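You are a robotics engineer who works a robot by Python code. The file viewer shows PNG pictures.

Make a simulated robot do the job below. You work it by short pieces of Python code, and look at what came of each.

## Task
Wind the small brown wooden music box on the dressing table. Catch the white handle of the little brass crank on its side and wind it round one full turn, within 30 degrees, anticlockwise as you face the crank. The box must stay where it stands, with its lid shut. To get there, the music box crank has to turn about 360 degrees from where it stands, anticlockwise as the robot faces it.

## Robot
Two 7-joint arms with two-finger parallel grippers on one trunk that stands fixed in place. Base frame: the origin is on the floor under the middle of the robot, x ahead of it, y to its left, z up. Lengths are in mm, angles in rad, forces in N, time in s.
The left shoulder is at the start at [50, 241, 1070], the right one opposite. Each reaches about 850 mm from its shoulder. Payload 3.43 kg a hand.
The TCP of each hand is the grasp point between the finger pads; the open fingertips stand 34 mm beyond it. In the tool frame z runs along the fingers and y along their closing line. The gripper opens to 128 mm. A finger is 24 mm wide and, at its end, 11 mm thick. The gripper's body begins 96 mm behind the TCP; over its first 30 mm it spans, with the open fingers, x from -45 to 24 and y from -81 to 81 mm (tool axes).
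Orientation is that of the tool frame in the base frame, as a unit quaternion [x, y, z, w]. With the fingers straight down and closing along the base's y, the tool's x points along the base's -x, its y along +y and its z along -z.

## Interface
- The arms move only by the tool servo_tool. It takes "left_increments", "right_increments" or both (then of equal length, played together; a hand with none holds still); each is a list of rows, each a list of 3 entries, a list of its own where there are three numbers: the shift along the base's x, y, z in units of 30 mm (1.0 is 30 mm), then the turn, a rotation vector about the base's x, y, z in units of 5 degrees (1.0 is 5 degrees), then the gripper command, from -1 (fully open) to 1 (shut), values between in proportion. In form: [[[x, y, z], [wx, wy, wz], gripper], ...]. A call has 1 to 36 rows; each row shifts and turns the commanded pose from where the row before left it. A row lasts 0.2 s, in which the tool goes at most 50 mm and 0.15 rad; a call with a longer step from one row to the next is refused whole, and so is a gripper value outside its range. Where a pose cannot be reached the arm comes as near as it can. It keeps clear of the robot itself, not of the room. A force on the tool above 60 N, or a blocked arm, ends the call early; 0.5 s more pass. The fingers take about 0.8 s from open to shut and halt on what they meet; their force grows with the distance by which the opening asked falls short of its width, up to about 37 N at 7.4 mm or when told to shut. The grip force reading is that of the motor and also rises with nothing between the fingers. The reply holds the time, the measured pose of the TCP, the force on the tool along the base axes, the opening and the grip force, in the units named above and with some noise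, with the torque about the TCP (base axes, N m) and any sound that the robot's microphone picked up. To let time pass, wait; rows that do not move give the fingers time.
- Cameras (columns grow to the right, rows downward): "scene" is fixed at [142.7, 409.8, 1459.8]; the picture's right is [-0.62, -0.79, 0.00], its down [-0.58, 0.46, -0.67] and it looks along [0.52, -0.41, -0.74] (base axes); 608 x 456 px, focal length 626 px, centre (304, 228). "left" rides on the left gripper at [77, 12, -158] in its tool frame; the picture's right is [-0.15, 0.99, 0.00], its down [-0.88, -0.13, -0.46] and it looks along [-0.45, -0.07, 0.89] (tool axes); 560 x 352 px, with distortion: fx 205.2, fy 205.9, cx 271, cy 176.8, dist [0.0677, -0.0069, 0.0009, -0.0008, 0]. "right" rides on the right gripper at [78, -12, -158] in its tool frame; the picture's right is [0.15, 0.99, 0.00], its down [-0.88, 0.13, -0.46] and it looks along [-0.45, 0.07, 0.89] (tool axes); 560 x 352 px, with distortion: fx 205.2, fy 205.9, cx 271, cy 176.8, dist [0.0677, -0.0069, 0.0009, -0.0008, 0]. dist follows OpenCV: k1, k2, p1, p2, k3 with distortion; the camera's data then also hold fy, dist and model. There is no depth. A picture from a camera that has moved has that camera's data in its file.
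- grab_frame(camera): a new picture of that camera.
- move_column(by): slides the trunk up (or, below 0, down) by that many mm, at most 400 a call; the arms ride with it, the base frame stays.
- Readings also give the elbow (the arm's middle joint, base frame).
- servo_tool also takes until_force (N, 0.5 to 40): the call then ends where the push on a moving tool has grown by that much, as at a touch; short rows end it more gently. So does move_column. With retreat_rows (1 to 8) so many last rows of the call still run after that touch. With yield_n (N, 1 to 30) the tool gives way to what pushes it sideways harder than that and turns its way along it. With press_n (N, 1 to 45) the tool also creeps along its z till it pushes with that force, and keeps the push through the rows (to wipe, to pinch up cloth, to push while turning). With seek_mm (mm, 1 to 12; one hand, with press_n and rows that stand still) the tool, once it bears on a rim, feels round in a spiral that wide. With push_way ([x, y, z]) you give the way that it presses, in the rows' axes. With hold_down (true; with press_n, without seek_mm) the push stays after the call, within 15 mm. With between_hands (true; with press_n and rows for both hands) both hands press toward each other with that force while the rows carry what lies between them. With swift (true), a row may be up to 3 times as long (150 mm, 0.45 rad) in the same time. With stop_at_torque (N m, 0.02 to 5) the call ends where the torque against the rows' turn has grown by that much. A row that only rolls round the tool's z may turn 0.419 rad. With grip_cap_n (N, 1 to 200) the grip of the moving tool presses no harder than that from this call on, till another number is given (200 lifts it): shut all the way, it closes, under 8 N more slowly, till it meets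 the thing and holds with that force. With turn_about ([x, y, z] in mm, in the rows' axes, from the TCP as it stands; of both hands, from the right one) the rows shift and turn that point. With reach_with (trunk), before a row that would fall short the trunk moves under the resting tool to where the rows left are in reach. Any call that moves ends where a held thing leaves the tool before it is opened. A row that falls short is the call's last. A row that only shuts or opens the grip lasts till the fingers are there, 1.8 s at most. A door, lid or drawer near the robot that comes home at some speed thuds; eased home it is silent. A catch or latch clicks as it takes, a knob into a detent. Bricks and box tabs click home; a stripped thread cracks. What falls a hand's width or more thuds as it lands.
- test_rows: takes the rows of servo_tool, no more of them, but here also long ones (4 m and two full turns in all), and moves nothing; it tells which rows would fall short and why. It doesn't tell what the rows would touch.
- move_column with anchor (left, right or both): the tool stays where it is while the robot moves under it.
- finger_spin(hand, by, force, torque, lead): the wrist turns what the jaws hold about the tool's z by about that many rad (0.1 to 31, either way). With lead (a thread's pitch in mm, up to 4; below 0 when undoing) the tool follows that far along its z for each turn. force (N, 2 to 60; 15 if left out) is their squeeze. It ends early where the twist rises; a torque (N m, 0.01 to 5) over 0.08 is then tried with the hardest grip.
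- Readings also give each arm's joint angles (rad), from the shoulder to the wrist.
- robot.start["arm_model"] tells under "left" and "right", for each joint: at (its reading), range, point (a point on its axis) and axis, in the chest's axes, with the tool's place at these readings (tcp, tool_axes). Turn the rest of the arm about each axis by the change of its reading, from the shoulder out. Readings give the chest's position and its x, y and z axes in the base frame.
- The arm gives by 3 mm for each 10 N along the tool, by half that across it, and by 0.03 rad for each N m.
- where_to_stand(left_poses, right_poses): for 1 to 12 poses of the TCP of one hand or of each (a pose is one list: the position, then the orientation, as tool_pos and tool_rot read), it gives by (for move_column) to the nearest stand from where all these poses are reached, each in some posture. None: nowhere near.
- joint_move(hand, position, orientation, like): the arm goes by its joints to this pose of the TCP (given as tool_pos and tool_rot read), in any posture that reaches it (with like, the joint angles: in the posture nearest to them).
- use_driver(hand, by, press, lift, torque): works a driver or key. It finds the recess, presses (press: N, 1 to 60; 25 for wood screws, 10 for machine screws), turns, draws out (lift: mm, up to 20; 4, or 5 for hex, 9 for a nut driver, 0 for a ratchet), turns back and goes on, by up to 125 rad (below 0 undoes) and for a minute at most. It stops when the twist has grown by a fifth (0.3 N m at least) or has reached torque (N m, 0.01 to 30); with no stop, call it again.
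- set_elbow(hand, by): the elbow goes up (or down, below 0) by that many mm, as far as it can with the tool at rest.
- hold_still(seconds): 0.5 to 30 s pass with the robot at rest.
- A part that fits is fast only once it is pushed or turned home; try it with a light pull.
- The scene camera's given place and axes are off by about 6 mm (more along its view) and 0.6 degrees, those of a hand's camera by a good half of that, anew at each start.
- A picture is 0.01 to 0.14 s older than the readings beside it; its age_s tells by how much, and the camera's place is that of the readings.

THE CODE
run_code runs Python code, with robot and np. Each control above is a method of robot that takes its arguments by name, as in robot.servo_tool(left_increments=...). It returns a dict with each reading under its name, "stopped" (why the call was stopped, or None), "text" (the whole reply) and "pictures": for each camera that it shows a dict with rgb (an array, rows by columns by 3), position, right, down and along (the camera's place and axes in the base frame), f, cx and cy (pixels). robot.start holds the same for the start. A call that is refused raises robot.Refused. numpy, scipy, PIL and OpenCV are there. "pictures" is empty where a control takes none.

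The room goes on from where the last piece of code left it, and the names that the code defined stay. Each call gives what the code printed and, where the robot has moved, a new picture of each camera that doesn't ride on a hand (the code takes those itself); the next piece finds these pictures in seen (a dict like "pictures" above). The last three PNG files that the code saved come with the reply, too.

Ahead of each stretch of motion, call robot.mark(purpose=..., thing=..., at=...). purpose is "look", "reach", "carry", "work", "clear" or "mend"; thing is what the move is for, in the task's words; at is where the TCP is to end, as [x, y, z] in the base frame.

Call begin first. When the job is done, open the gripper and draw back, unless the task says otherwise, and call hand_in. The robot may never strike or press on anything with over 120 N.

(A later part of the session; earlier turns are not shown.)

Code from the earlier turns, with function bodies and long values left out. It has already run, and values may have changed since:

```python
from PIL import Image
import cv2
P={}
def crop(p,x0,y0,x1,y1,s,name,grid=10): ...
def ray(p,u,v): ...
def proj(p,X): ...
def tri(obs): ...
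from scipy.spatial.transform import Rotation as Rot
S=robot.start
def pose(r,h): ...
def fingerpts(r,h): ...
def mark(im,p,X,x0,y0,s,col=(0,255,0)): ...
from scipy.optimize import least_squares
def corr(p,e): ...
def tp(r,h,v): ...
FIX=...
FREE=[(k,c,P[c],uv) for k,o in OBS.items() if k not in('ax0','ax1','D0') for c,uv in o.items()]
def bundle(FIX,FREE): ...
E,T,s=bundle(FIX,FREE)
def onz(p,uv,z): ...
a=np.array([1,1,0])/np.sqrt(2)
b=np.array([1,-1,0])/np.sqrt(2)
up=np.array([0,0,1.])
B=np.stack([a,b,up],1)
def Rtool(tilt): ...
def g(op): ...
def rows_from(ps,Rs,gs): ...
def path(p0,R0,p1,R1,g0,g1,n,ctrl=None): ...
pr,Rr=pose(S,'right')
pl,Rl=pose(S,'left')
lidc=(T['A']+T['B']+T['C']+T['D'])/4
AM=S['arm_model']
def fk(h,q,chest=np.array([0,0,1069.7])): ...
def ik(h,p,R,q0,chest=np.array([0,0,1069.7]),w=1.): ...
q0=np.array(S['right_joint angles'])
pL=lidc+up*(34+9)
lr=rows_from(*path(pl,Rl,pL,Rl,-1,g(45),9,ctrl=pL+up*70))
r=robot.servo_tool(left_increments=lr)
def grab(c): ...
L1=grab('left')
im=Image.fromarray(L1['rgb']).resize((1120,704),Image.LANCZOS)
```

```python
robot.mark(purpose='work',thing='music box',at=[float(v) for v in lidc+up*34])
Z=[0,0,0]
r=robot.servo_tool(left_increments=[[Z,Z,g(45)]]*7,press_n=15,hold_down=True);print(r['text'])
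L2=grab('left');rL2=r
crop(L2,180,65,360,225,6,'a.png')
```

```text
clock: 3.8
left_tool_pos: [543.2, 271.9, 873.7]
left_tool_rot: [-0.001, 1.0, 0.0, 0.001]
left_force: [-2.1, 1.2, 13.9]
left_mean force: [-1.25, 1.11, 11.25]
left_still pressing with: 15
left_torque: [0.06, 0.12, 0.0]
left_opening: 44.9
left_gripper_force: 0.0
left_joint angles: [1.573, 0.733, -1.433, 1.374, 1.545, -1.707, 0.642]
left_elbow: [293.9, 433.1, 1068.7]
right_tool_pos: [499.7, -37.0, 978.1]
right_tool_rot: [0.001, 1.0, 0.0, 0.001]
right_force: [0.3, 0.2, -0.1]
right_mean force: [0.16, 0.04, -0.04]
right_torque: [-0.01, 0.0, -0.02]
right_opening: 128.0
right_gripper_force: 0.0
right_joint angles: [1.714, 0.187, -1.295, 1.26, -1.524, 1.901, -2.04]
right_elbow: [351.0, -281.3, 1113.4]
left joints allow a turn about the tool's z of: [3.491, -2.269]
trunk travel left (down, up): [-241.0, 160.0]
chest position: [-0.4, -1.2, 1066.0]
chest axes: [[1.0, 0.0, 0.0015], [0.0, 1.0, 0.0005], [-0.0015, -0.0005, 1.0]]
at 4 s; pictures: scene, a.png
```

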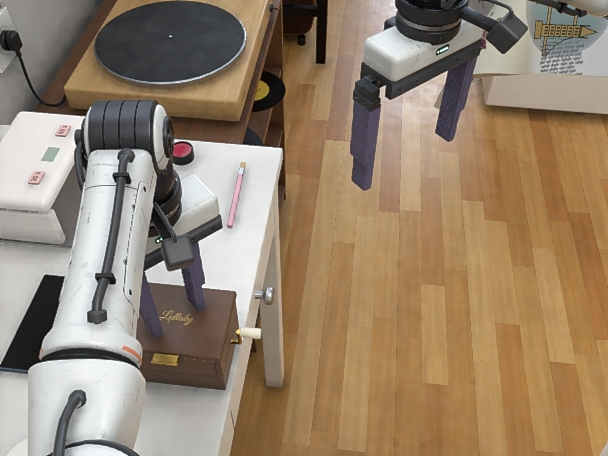

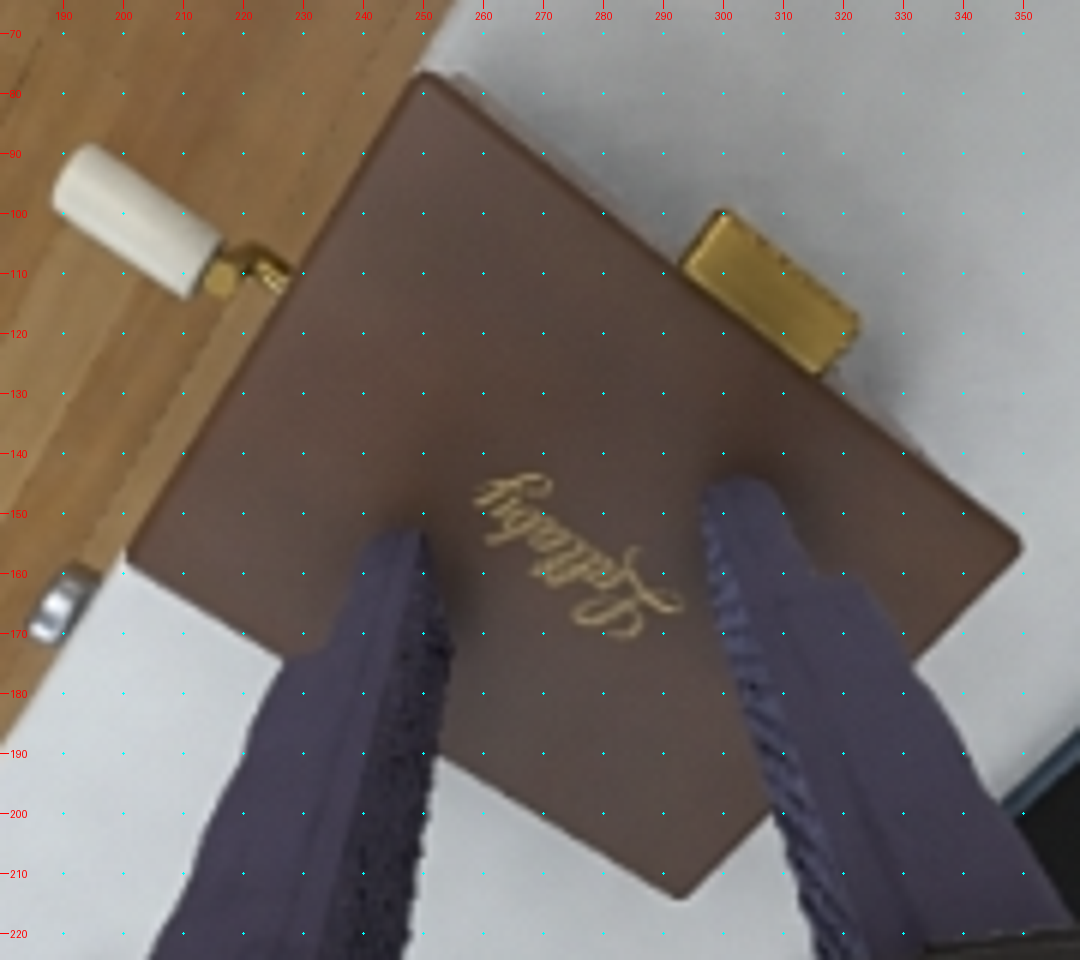

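```python
R1=Rtool(40);Uo=R1@np.array([-12,0,34.])
pr,Rr=pose(r,'right');pr,Rr=pose(S,'right')
p1=B@np.array([461,191.3,826])-Uo
rr=rows_from(*path(pr,Rr,p1,R1,-1,g(40),12,ctrl=p1-a*70+b*50+up*40))
print(robot.test_rows(right_increments=rr)['text'])
robot.mark(purpose='reach',thing='white handle of the crank',at=[float(v) for v in B@np.array([497,191.3,826])-Uo])
r=robot.servo_tool(right_increments=rr);print(r['text']);print(p1)
R3=grab('right');L3=grab('left');S3=grab('scene');r3=r
im=Image.fromarray(R3['rgb']).resize((1120,704),Image.LANCZOS);mark(im,corr(R3,E['right']),np.array(list(T.values())),0,0,2);im.save('a.png')
crop(R3,200,90,350,210,8,'b.png')
crop(L3,110,20,270,170,7,'c.png')
```

```text
every row is in reach
clock: 7.2
left_tool_pos: [543.2, 271.8, 873.7]
left_tool_rot: [-0.001, 1.0, 0.0, 0.001]
left_force: [-0.7, 1.8, 14.4]
left_still pressing with: 15
left_torque: [0.02, 0.11, -0.04]
left_opening: 44.9
left_gripper_force: 0.0
left_joint angles: [1.564, 0.733, -1.435, 1.377, 1.541, -1.7, 0.642]
left_elbow: [295.3, 432.0, 1071.0]
right_tool_pos: [438.2, 166.8, 839.0]
right_tool_rot: [-0.35, 0.836, 0.161, 0.391]
right_force: [-0.3, -0.4, -0.4]
right_torque: [-0.01, -0.01, 0.02]
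right_opening: 39.6
right_gripper_force: 0.0
right_joint angles: [1.44, 0.11, -1.717, 1.885, -2.576, 1.072, -1.871]
right_elbow: [356.3, -255.5, 1030.3]
right joints allow a turn about the tool's z of: [5.585, -2.094]
trunk travel left (down, up): [-241.0, 160.0]
chest position: [-0.6, -1.0, 1070.8]
chest axes: [[1.0, 0.0, 0.0014], [0.0, 1.0, 0.0005], [-0.0014, -0.0005, 1.0]]
[437.37 166.84 838.66]
at 7 s; pictures: scene, a.png, b.png, c.png
```

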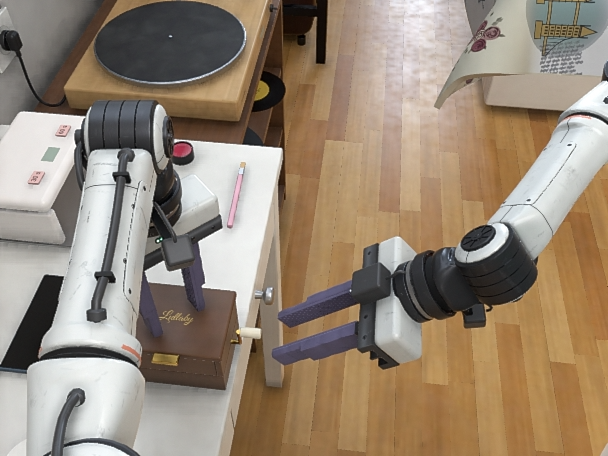

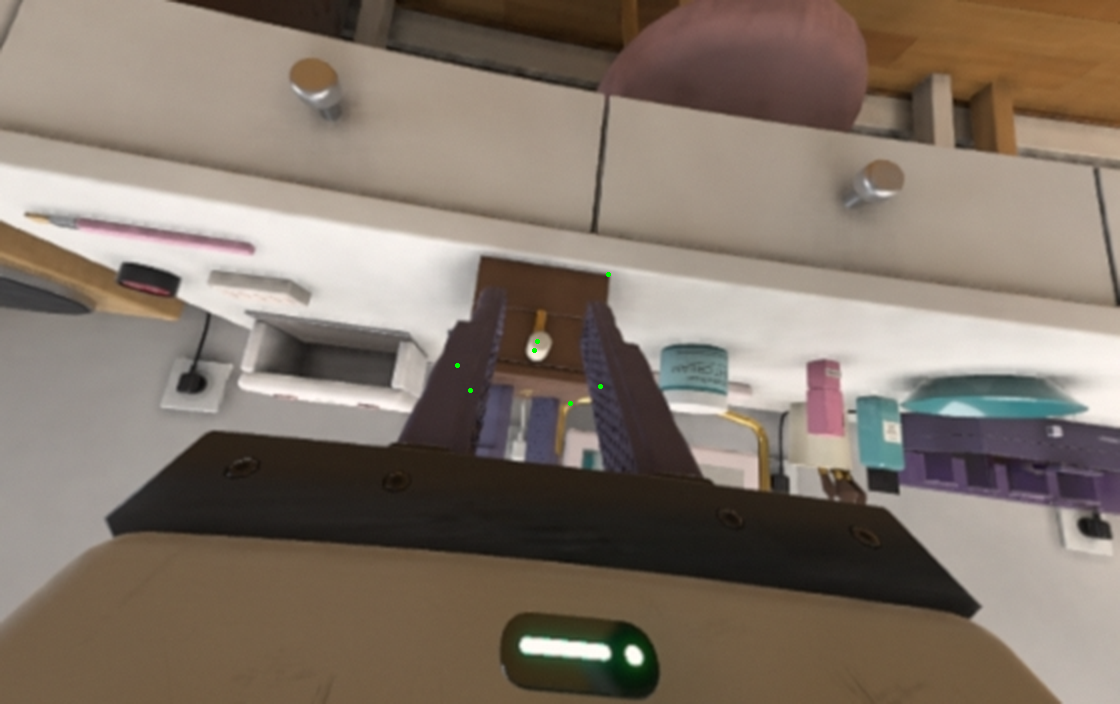

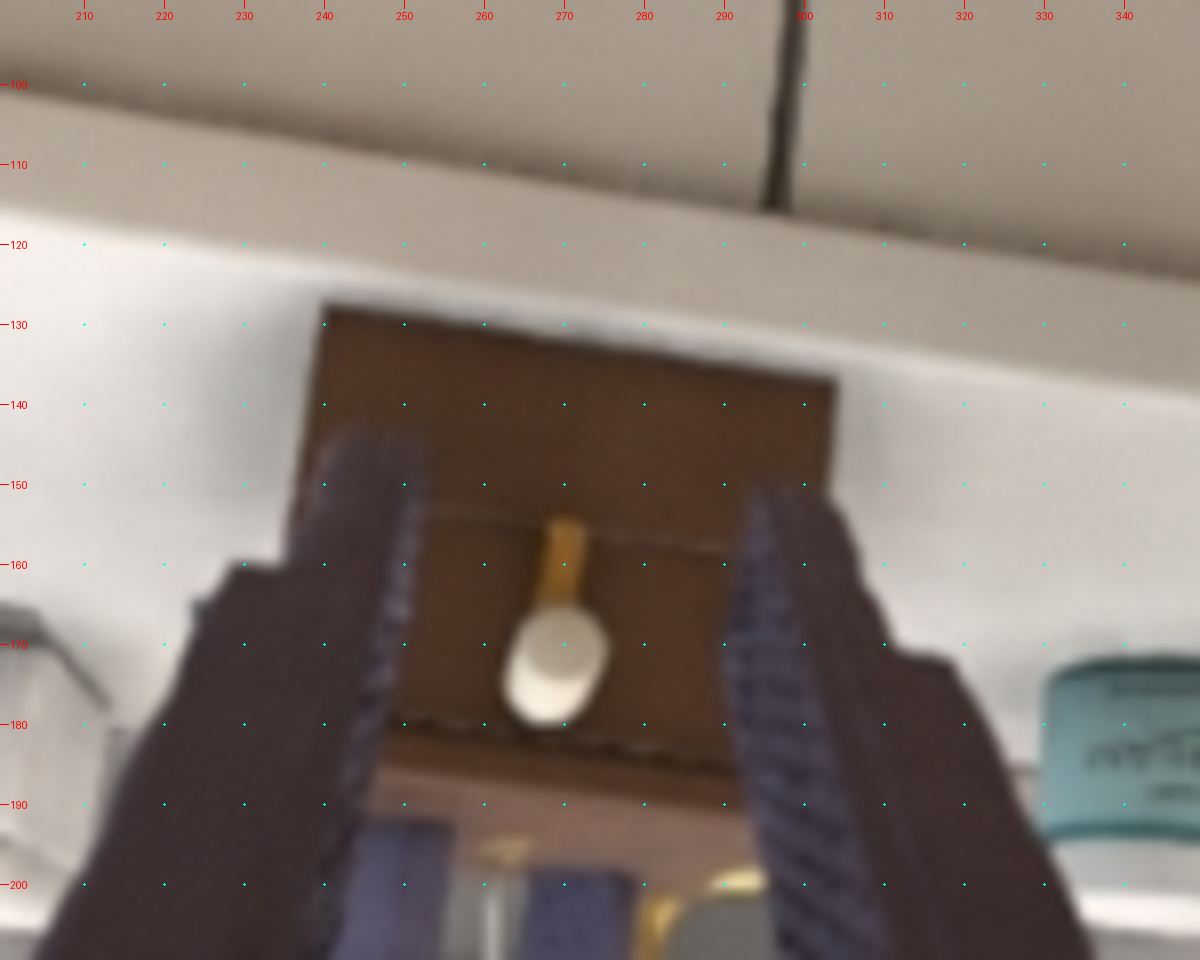

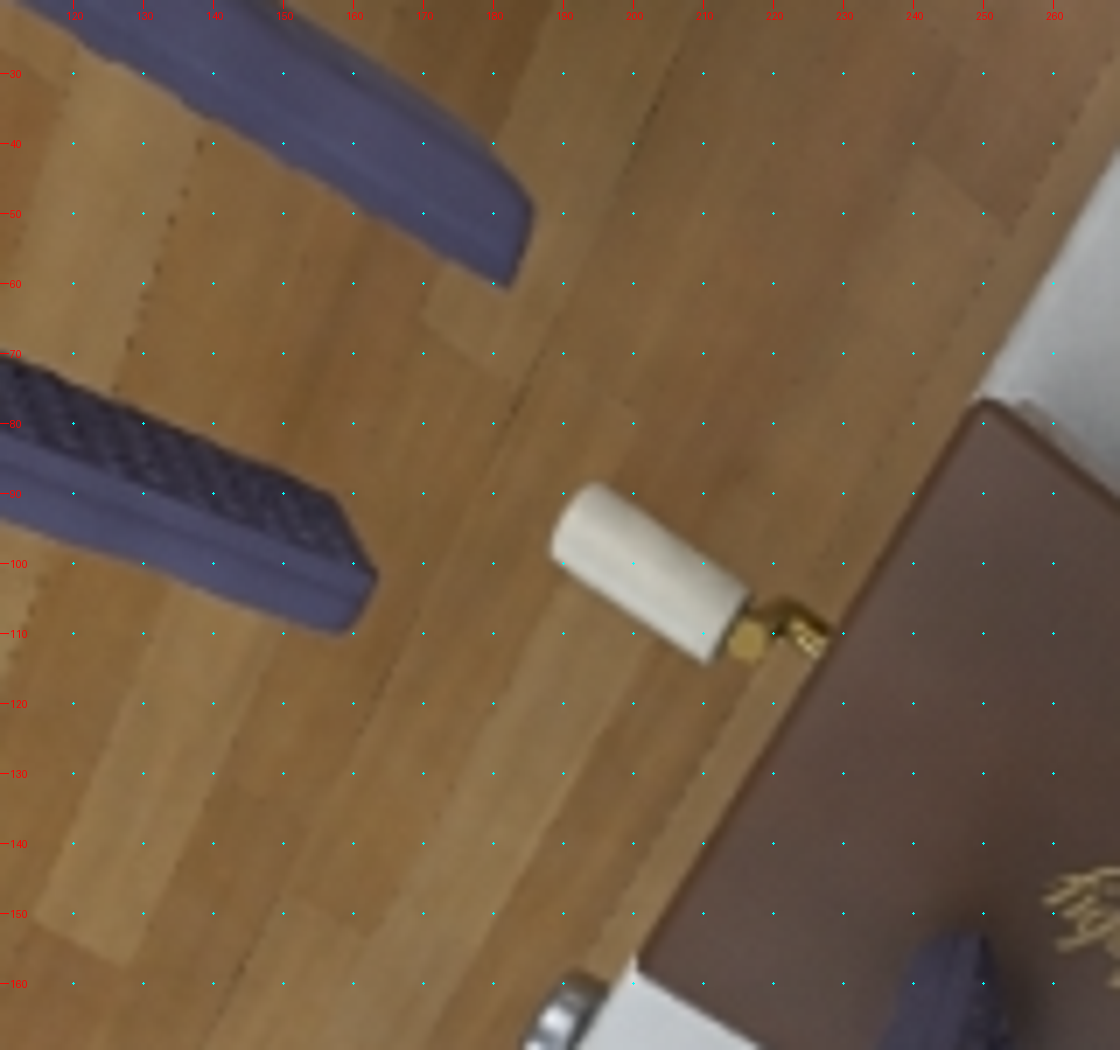

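```python
def grabavg(c,n=4):
    ps=[grab(c) for _ in range(n)];p=dict(ps[0]);p['rgb']=np.mean([q['rgb'] for q in ps],0).astype(np.uint8)
    for k in('position','right','down','along'):p[k]=np.mean([q[k] for q in ps],0)
    return p
R3=grabavg('right');L3=grabavg('left');S3=grabavg('scene')
crop(R3,250,145,290,190,22,'a.png',5)
crop(S3,220,300,300,370,14,'b.png',5)
crop(L3,180,80,235,125,20,'c.png',5)
```

```text
at 7 s; pictures: a.png, b.png, c.png
```

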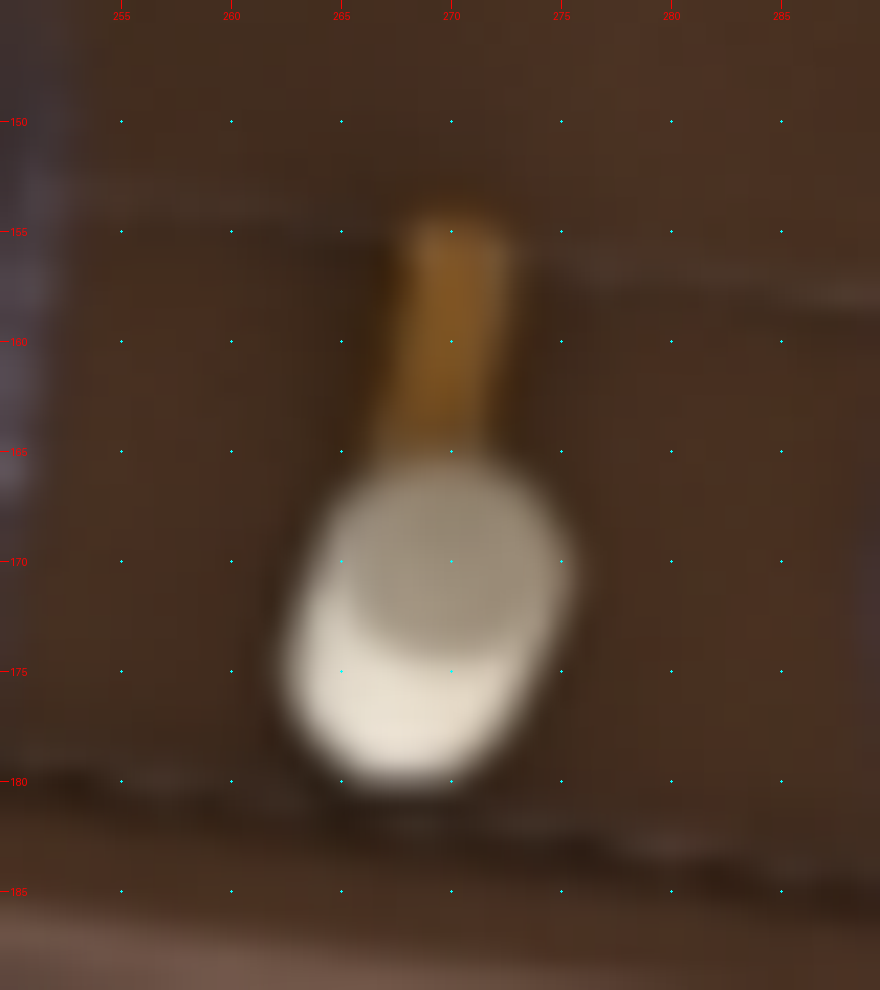

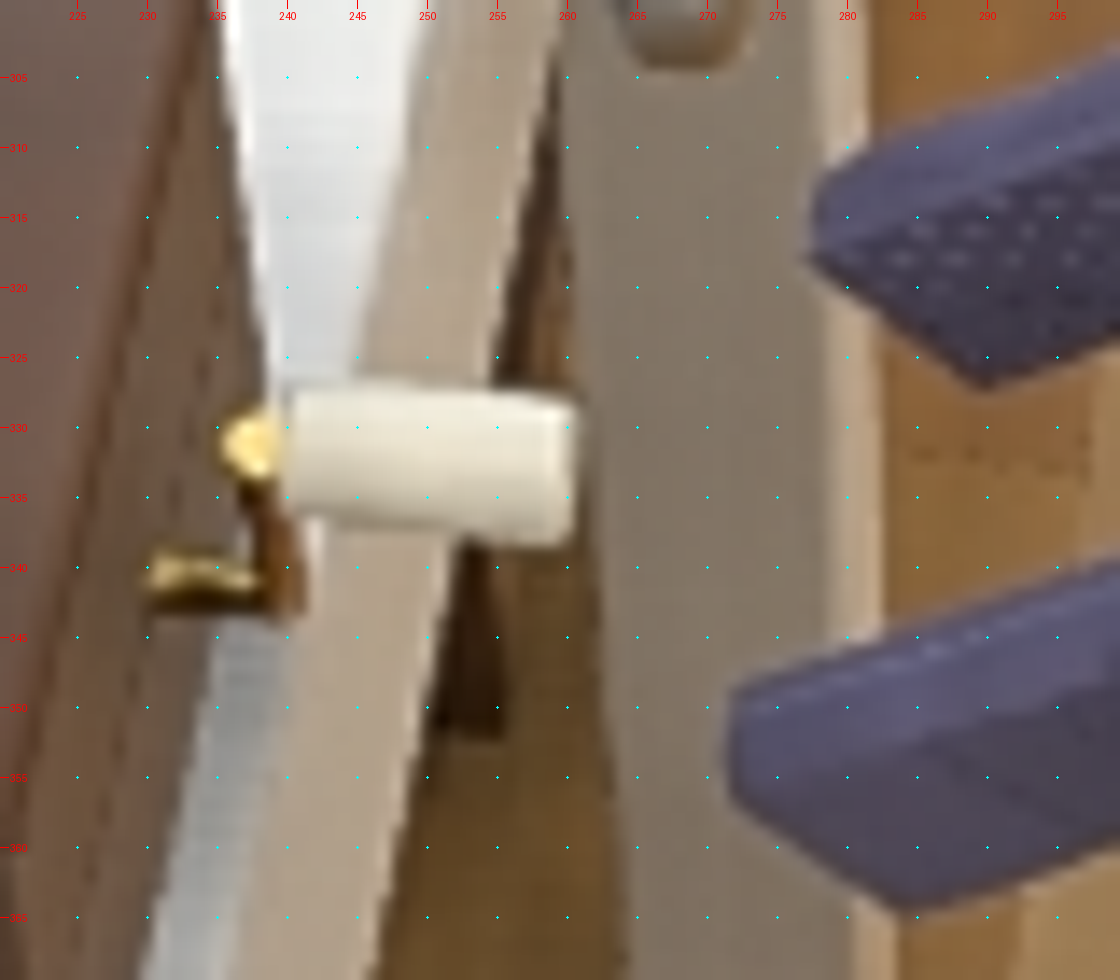

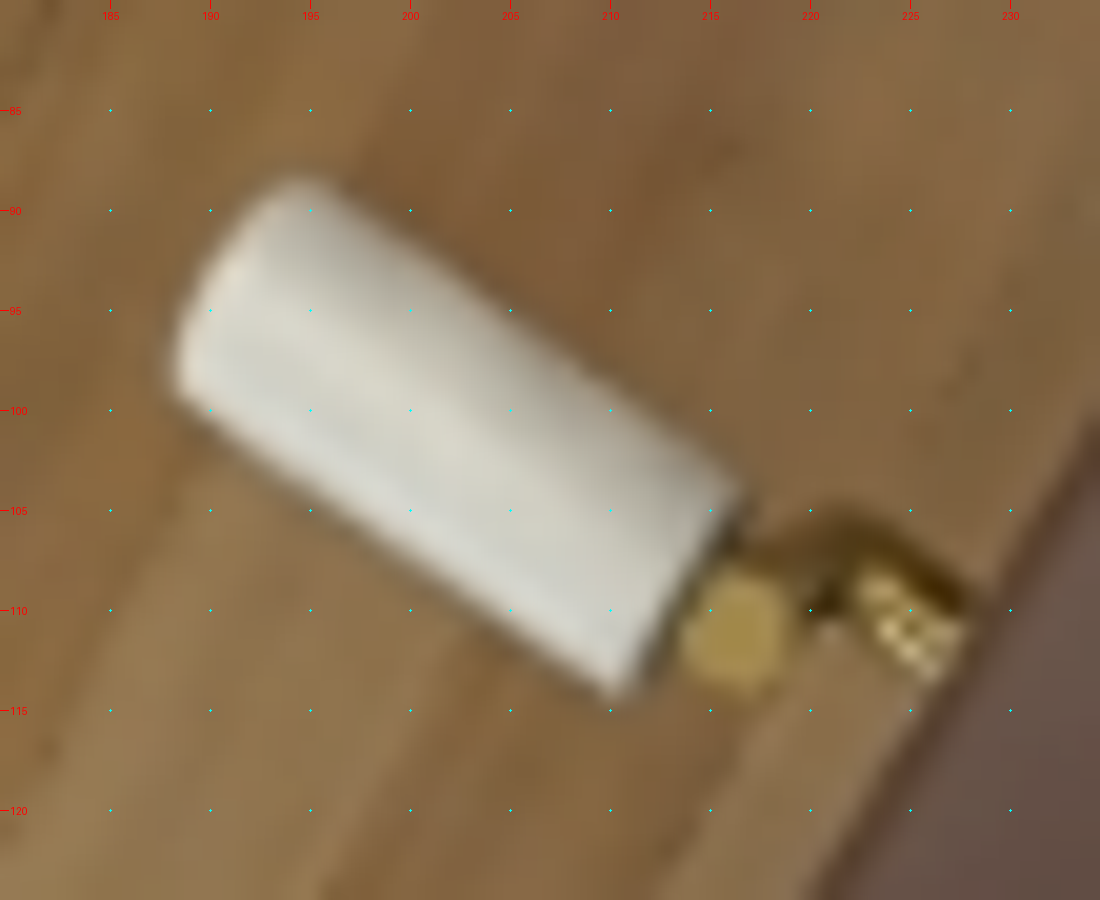

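```python
o=r3['right_opening']/2
FIX2=FIX+[('scene',S3,tp(r3,'right',v),uv) for v,uv in [((-12,-o,34),(276.5,318)),((12,-o,34),(289.5,327.5)),((-12,o,34),(272,349))]]
FIX2+=[('left',L3,tp(r3,'right',v),uv) for v,uv in [((-12,-o,34),(163.7,101.7)),((12,-o,34),(157,90)),((-12,o,34),(182.3,61))]]
FIX2+=[('right',R3,tp(r3,'right',v),uv) for v,uv in [((12,-o,34),(252.7,144)),((12,o,34),(293.5,150)),((-12,o,34),(289.5,171))]]
FREE2=FREE+[('tip','right',R3,(269.8,170.2)),('tip','left',L3,(191.7,93.7)),('hb','right',R3,(268.2,174.8)),('hb','left',L3,(213.7,109.5)),
('at','scene',S3,(237.6,331.3)),('at','left',L3,(216.4,111.2)),('at','right',R3,(268.1,175.2)),
('ax1','scene',S3,(239.2,341.6)),('ax1','left',L3,(221.2,107.4)),('ax1','right',R3,(270.4,155.7)),('ax1','left',P['left'],(188,141.3)),
('A','left',L3,(249.8,75.7)),('B','left',L3,(200,157.7)),('C','left',L3,(293,215)),('D','left',L3,(350.5,155.7)),
('A0','right',R3,(304.3,136.8)),('B0','right',R3,(240,127.3)),('B0','right',P['right'],(391.7,152.3))]
E,T,s=bundle(FIX2,FREE2)
print(E);print(np.abs(s.fun).max(),np.std(s.fun))
for k in T: print(k,T[k]@B)
print('U',tp(r3,'right',(-12,0,34))@B)
def onplane(p,uv,n,d0):
    o,d=ray(p,*uv);return o+d*(d0-o@n)/(d@n)
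aa=T['at']@a
for nm,p,u1,u2 in[('scene',corr(S3,E['scene']),(237.6,331.3),(239.2,341.6)),('right',corr(R3,E['right']),(268.1,175.2),(270.6,154.1))]:
    print(nm,onplane(p,u1,a,aa)@B,onplane(p,u2,a,aa)@B, onplane(p,u1,b,T['at']@b)@B,onplane(p,u2,b,T['at']@b)@B)
print('edge',onz(corr(R3,E['right']),(272,128.5),T['A0'][2])@B)
```

```text
{'scene': array([ 4.43,  6.07,  2.23, -0.63,  0.4 , -0.22]), 'left': array([-3.86, -1.46, -1.1 , -0.07, -0.23,  0.36]), 'right': array([-1.15,  0.28,  3.  , -0.1 ,  0.09,  0.07])}
2.151396689918741 0.6242363098611678
A [514.25 145.35 837.59]
A0 [515.73 146.44 759.71]
B [514.11 237.27 835.95]
B0 [515.95 234.52 759.74]
C [636.57 237.78 836.03]
D [635.75 145.22 837.08]
at [503.95 190.69 822.63]
ax1 [503.87 191.22 797.55]
hb [500.84 190.95 822.68]
tip [477.48 190.95 822.76]
U [461.56 191.78 826.35]
scene [503.95 190.05 823.25] [503.95 190.92 798.8 ] [504.15 190.69 822.19] [503.88 190.69 799.19]
right [503.95 190.1  822.48] [503.95 190.16 794.97] [493.89 190.69 824.85] [494.87 190.69 798.12]
edge [505.09 192.27 759.71]
at 7 s; pictures: none, as the robot has not moved
```

```python
U3=tp(r3,'right',(-12,0,34))
d=B@np.array([496.8,191.0,824.5])-U3
pg=np.array(r3['right_tool_pos'])+d
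robot.mark(purpose='reach',thing='white handle of the crank',at=[float(v) for v in pg])
rows=[[list(map(float,d*f/30)),Z,g(op)] for f,op in[(.25,36),(.35,30),(.28,26),(.12,26)]]
r=robot.servo_tool(right_increments=rows);print(r['stopped'],r['right_force'],tp(r,'right',(-12,0,34))@B)
if r['stopped'] is None and np.linalg.norm(r['right_force'])<4:
    r=robot.servo_tool(right_increments=[[Z,Z,1]]*3,grip_cap_n=8)
print(r['text']);r4=r
print(tp(r,'right',(-12,0,34))@B)
R4=grabavg('right',2);L4=grabavg('left',2)
crop(R4,200,90,350,210,6,'b.png')
crop(L4,130,40,290,180,6,'c.png')
```

```text
None [1.0, -0.2, -0.7] [495.88 189.47 824.11]
clock: 10.8
left_tool_pos: [543.3, 271.8, 873.7]
left_tool_rot: [-0.001, 1.0, 0.0, 0.001]
left_force: [-1.2, 1.4, 13.5]
left_mean force: [-1.52, 1.41, 14.22]
left_still pressing with: 15
left_torque: [0.03, 0.09, -0.05]
left_opening: 44.9
left_gripper_force: 0.1
left_joint angles: [1.564, 0.733, -1.435, 1.375, 1.541, -1.7, 0.642]
left_elbow: [294.9, 437.3, 1072.5]
right_tool_pos: [460.8, 193.0, 836.6]
right_tool_rot: [-0.348, 0.836, 0.161, 0.391]
right_force: [-0.4, -1.3, 1.0]
right_mean force: [-0.05, -0.62, 0.4]
right_torque: [-0.07, 0.0, 0.0]
right_opening: 11.1
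right_gripper_force: 14.0
right_joint angles: [1.442, 0.033, -1.712, 1.731, -2.534, 1.009, -1.922]
right_elbow: [359.8, -232.2, 1027.1]
right joints allow a turn about the tool's z of: [5.585, -1.92]
trunk travel left (down, up): [-241.0, 160.0]
chest position: [-0.6, -1.1, 1070.8]
chest axes: [[1.0, 0.0, 0.0014], [0.0, 1.0, 0.0006], [-0.0014, -0.0006, 1.0]]
[496.08 189.33 823.97]
at 11 s; pictures: scene, b.png, c.png
```

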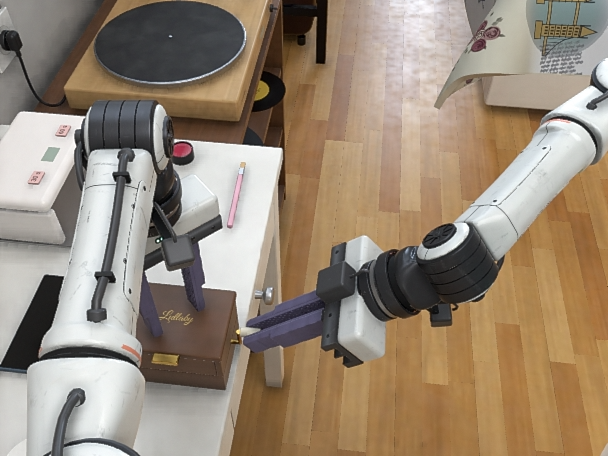

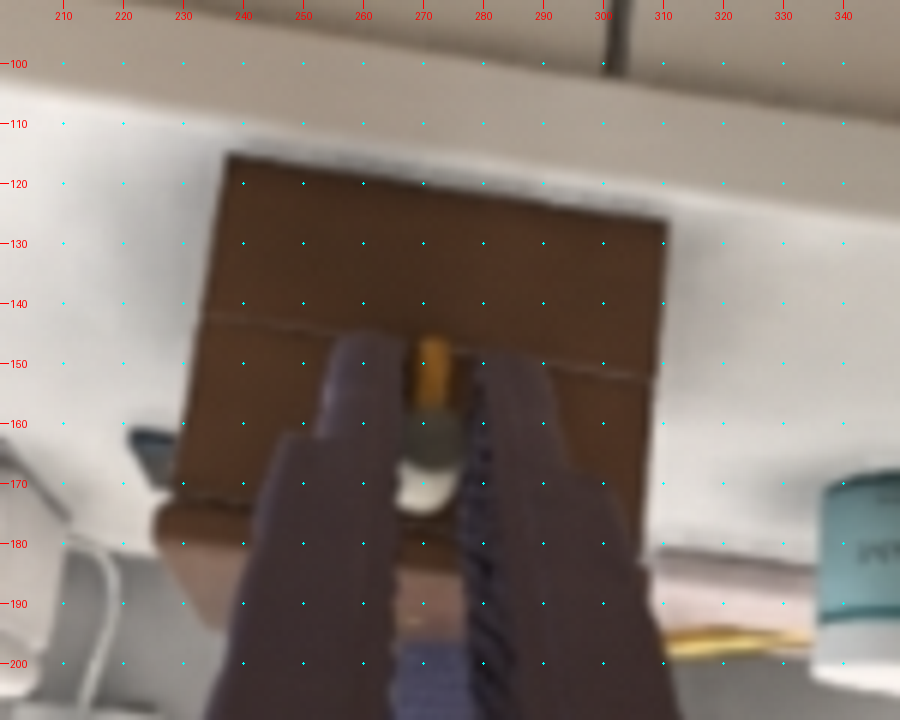

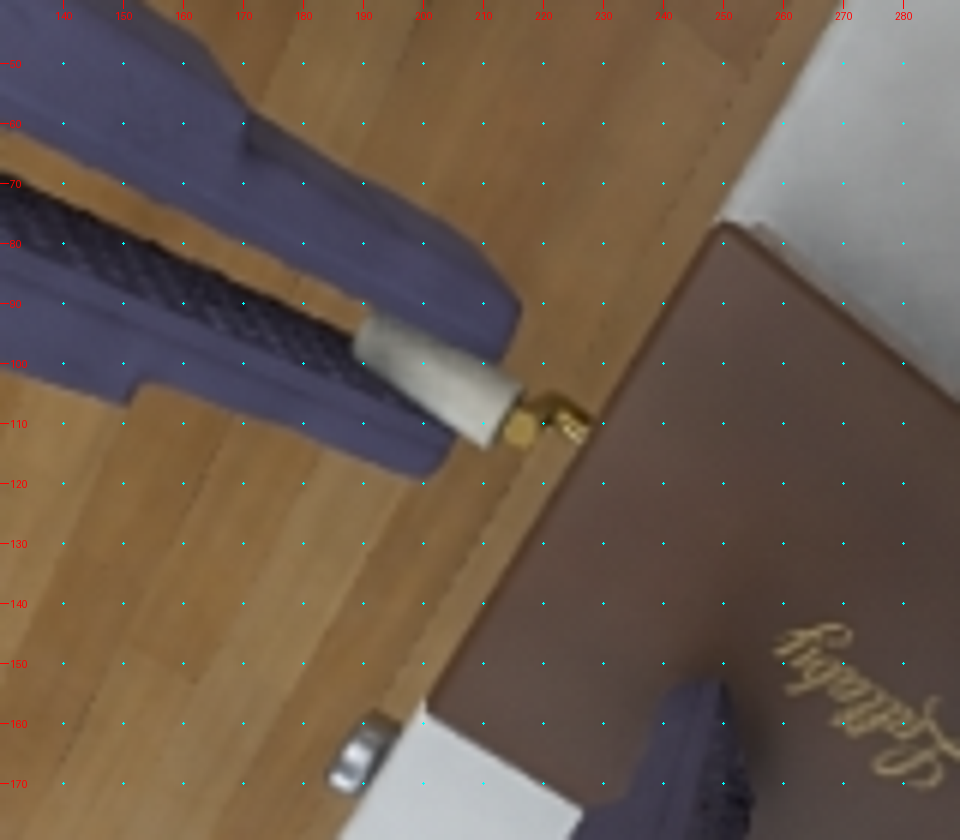

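```python
RC=25.0;th0=1.5
def cpos(th,R=None):
    R=RC if R is None else R
    t=np.radians(th);return R*(up*np.cos(t)-b*np.sin(t))
Ctcp=np.array(r4['right_tool_pos'])-cpos(th0)
def arc(t0,t1,n,extra=np.zeros(3)):
    ts=np.linspace(t0,t1,n+1)
    return [[list(map(float,(cpos(ts[i+1])-cpos(ts[i])+extra/n)/30)),Z,1] for i in range(n)]
def rep(r):
    v=(np.array(r['right_tool_pos'])-Ctcp)@B
    print('stop',r['stopped'],'rel',v,'ang',round(np.degrees(np.arctan2(-v[1],v[2]))%360,1),'R',round(np.hypot(v[1],v[2]),1),'F',np.array(r['right_force'])@B,'Tq',np.array(r['right_torque'])@B,'FL',np.array(r['left_force'])@B,'op',r['right_opening'],r['right_gripper_force'])
print(robot.test_rows(right_increments=arc(th0,362,36))['text'])
robot.mark(purpose='work',thing='music box crank',at=[float(v) for v in Ctcp+cpos(360)])
r=robot.servo_tool(right_increments=arc(th0,90,9),until_force=12);print(r['text']);rep(r)
R5=grabavg('right',2);L5=grabavg('left',2)
crop(R5,200,90,350,210,6,'b.png')
crop(L5,130,40,290,180,6,'c.png')
```

```text
every row is in reach
clock: 13.0
left_tool_pos: [543.3, 271.8, 873.7]
left_tool_rot: [-0.001, 1.0, 0.0, 0.001]
left_force: [-1.3, 1.2, 14.5]
left_still pressing with: 15
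left_torque: [0.01, 0.09, -0.07]
left_opening: 44.9
left_gripper_force: 0.0
left_joint angles: [1.564, 0.733, -1.435, 1.375, 1.541, -1.7, 0.641]
left_elbow: [292.2, 436.1, 1067.3]
right_tool_pos: [444.3, 210.5, 813.1]
right_tool_rot: [-0.346, 0.836, 0.161, 0.394]
right_force: [1.4, -3.0, 2.2]
right_torque: [-0.06, -0.08, -0.02]
right_opening: 11.6
right_gripper_force: 7.3
right_joint angles: [1.386, -0.03, -1.749, 1.7, -2.621, 1.03, -1.859]
right_elbow: [351.2, -210.0, 1008.6]
right joints allow a turn about the tool's z of: [5.411, -1.745]
trunk travel left (down, up): [-241.0, 160.0]
chest position: [-0.6, -1.2, 1070.8]
chest axes: [[1.0, 0.0, 0.0015], [0.0, 1.0, 0.0008], [-0.0015, -0.0008, 1.0]]
stop None rel [  0.71 -24.7    1.49] ang 86.5 R 24.7 F [-1.13  3.11  2.2 ] Tq [-0.1   0.01 -0.02] FL [-0.07 -1.77 14.5 ] op 11.6 7.3
at 13 s; pictures: scene, b.png, c.png
```

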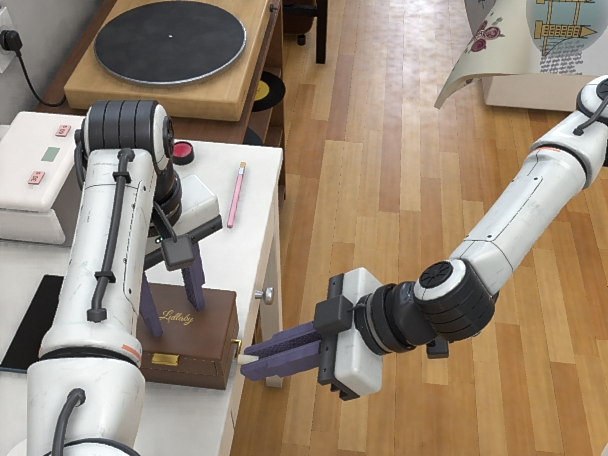

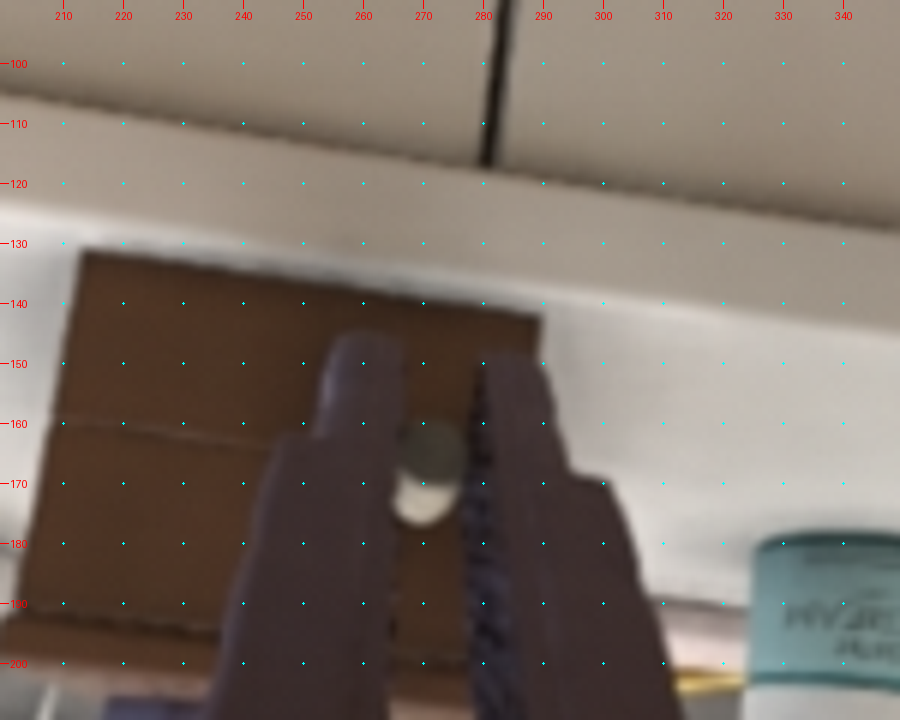

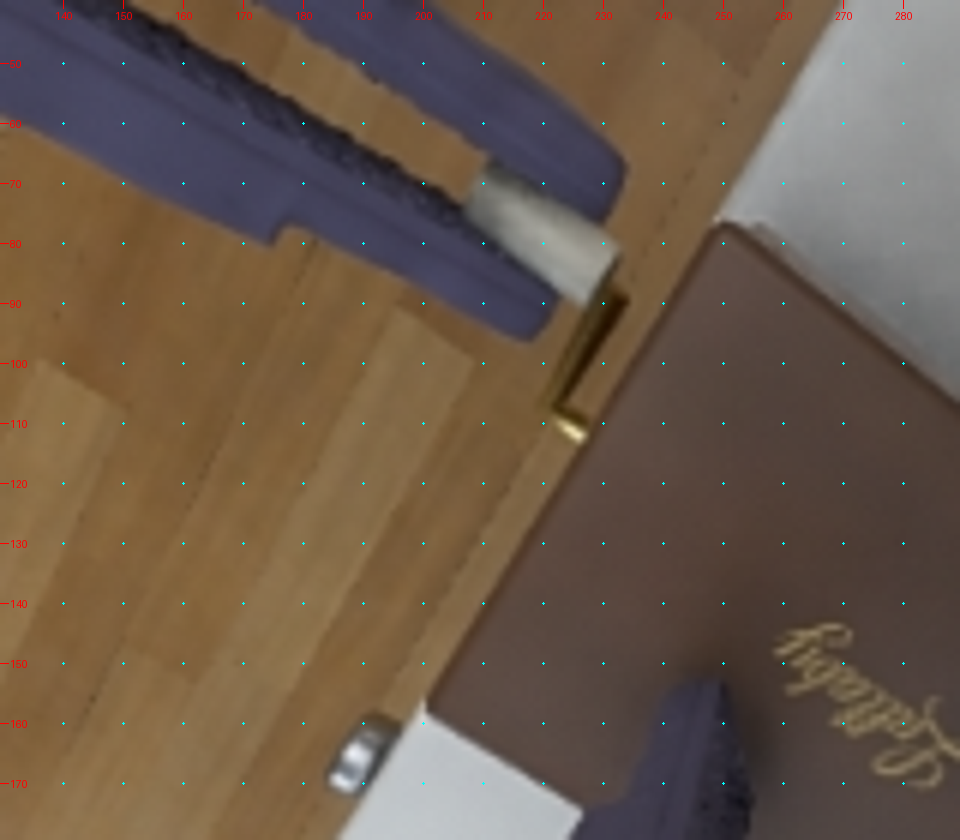

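```python
X,e=tri([(corr(L5,E['left']),(230,86.3)),(corr(R5,E['right']),(270,171))]);print('hb',X@B,e,(X-T['ax1'])@B)
cmd=Ctcp+cpos(90)
RC=24.3;Ctcp=np.array(r4['right_tool_pos'])-cpos(th0)
r=robot.servo_tool(right_increments=arc(90,200,11,extra=Ctcp+cpos(90)-cmd),until_force=12);rep(r)
print([l for l in r['text'].split('\n') if 'sound' in l or 'hear' in l])
R6=grabavg('right',2);L6=grabavg('left',2)
crop(R6,200,90,350,210,6,'b.png')
crop(L6,130,40,290,180,6,'c.png')
```

```text
hb [501.06 166.97 802.07] [0.6, 0.6] [ -2.81 -24.25   4.52]
stop None rel [ -0.28   8.98 -22.51] ang 201.8 R 24.2 F [-1.13  2.12 -3.7 ] Tq [-0.01 -0.24  0.11] FL [ 0.35 -0.07 16.  ] op 11.8 8.8
[]
at 17 s; pictures: scene, b.png, c.png
```

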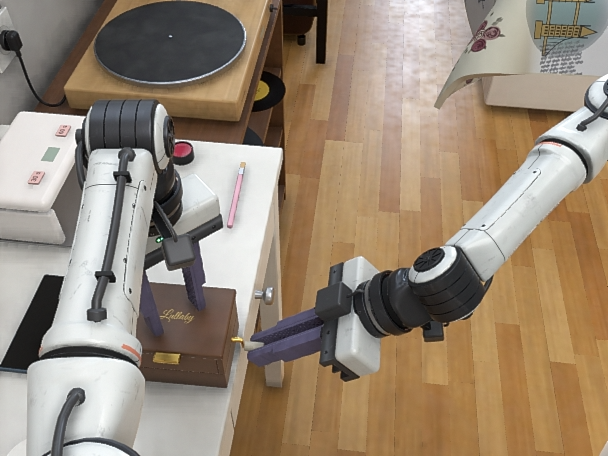

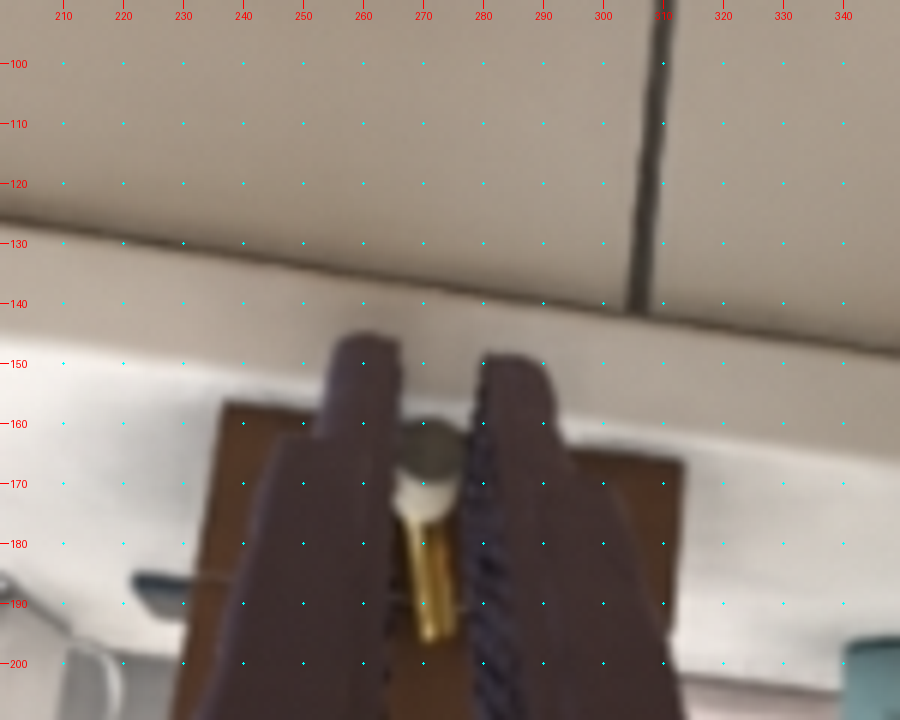

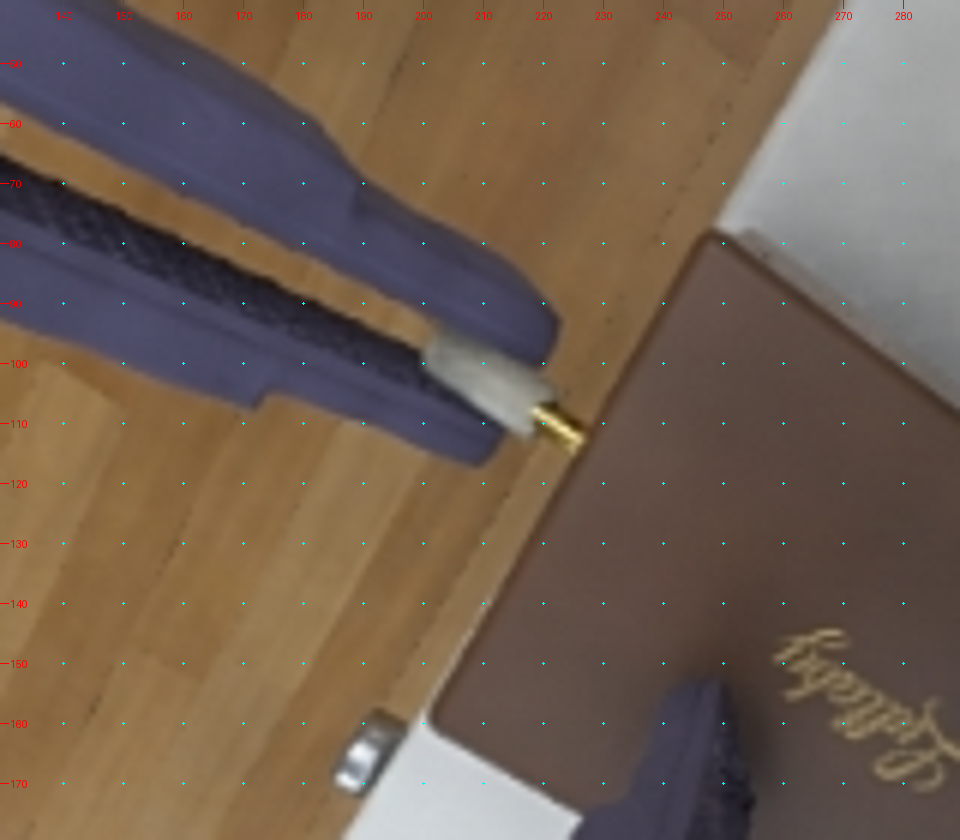

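```python
print(r['text']);r6=r
S6=grabavg('scene')
def shift(p,q,box,m=6):
    x0,y0,x1,y1=box
    A=cv2.cvtColor(p['rgb'],cv2.COLOR_RGB2GRAY).astype(np.float32);Bq=cv2.cvtColor(q['rgb'],cv2.COLOR_RGB2GRAY).astype(np.float32)
    k=8
    t=cv2.resize(A[y0:y1,x0:x1],None,fx=k,fy=k,interpolation=cv2.INTER_CUBIC);s=cv2.resize(Bq[y0-m:y1+m,x0-m:x1+m],None,fx=k,fy=k,interpolation=cv2.INTER_CUBIC)
    _,mx,_,loc=cv2.minMaxLoc(cv2.matchTemplate(s,t,cv2.TM_CCOEFF_NORMED));return np.array(loc)/k-m,round(mx,2)
BX={'latch':(148,349,182,369),'B':(222,283,242,300),'A0':(210,378,228,396),'knob':(252,283,276,306)}
for k,bx in BX.items(): print(k,shift(P['scene'],S6,bx),shift(P['scene'],S3,bx))
crop(S6,105,270,285,400,6,'a.png')
```

```text
clock: 16.6
left_tool_pos: [543.3, 271.1, 874.3]
left_tool_rot: [0.001, 1.0, -0.001, 0.001]
left_force: [0.2, 0.3, 16.0]
left_still pressing with: 15
left_torque: [0.01, 0.09, -0.19]
left_opening: 44.6
left_gripper_force: 0.1
left_joint angles: [1.564, 0.733, -1.433, 1.379, 1.541, -1.698, 0.641]
left_elbow: [291.7, 436.2, 1071.0]
right_tool_pos: [467.4, 186.0, 789.8]
right_tool_rot: [-0.348, 0.839, 0.158, 0.388]
right_force: [0.7, -2.3, -3.7]
right_torque: [-0.18, 0.16, 0.11]
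right_opening: 11.8
right_gripper_force: 8.8
right_joint angles: [1.372, 0.038, -1.784, 1.674, -2.621, 0.939, -1.894]
right_elbow: [354.3, -232.9, 1003.6]
right joints allow a turn about the tool's z of: [5.585, -1.92]
trunk travel left (down, up): [-241.0, 160.0]
chest position: [-0.4, -0.6, 1069.7]
chest axes: [[1.0, 0.0, 0.0007], [0.0, 1.0, 0.0006], [-0.0007, -0.0006, 1.0]]
latch (array([ 1.5 , -0.88]), 0.86) (array([0.  , 0.25]), 0.86)
B (array([-0.25, -2.  ]), 1.0) (array([0., 0.]), 1.0)
A0 (array([ 1.25, -2.  ]), 0.99) (array([-0.12,  0.  ]), 1.0)
knob (array([0., 0.]), 1.0) (array([0., 0.]), 1.0)
at 17 s; pictures: a.png
```

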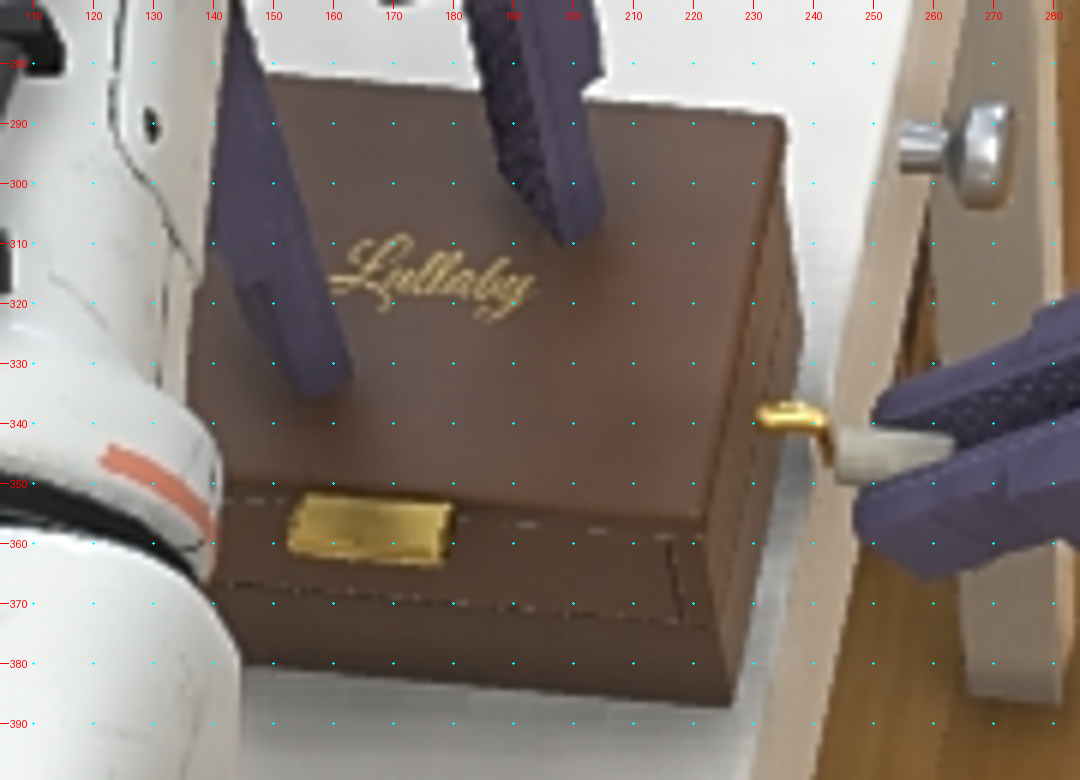

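```python
R6=grabavg('right');L6=grabavg('left')
crop(R6,250,152,290,202,20,'a.png',5)
crop(S6,222,325,272,360,20,'b.png',5)
crop(L6,190,85,240,125,20,'c.png',5)
for p in(R5,R6): print(shift(R4,p,(268,163,274,179)))
for p,u1,u2 in[(R3,(304.3,136.8),(240,127.3)),(R4,(311,126.3),(237,114.8)),(R5,(289.8,141.8),(213,130.7)),(R6,(313.7,166.3),(236.5,156))]:
    q=corr(p,E['right']);print(onplane(q,u1,a,515.8)@B,onplane(q,u2,a,515.8)@B)
```

```text
(array([-0.12,  1.88]), 0.99)
(array([-0.62,  2.12]), 0.89)
[515.8  146.37 759.46] [515.8  234.42 759.86]
[515.8  146.11 759.71] [515.8  234.57 759.62]
[515.8  146.73 760.64] [515.8  234.5  760.99]
[515.8  149.13 760.39] [515.8  237.58 761.14]
at 17 s; pictures: a.png, b.png, c.png
```

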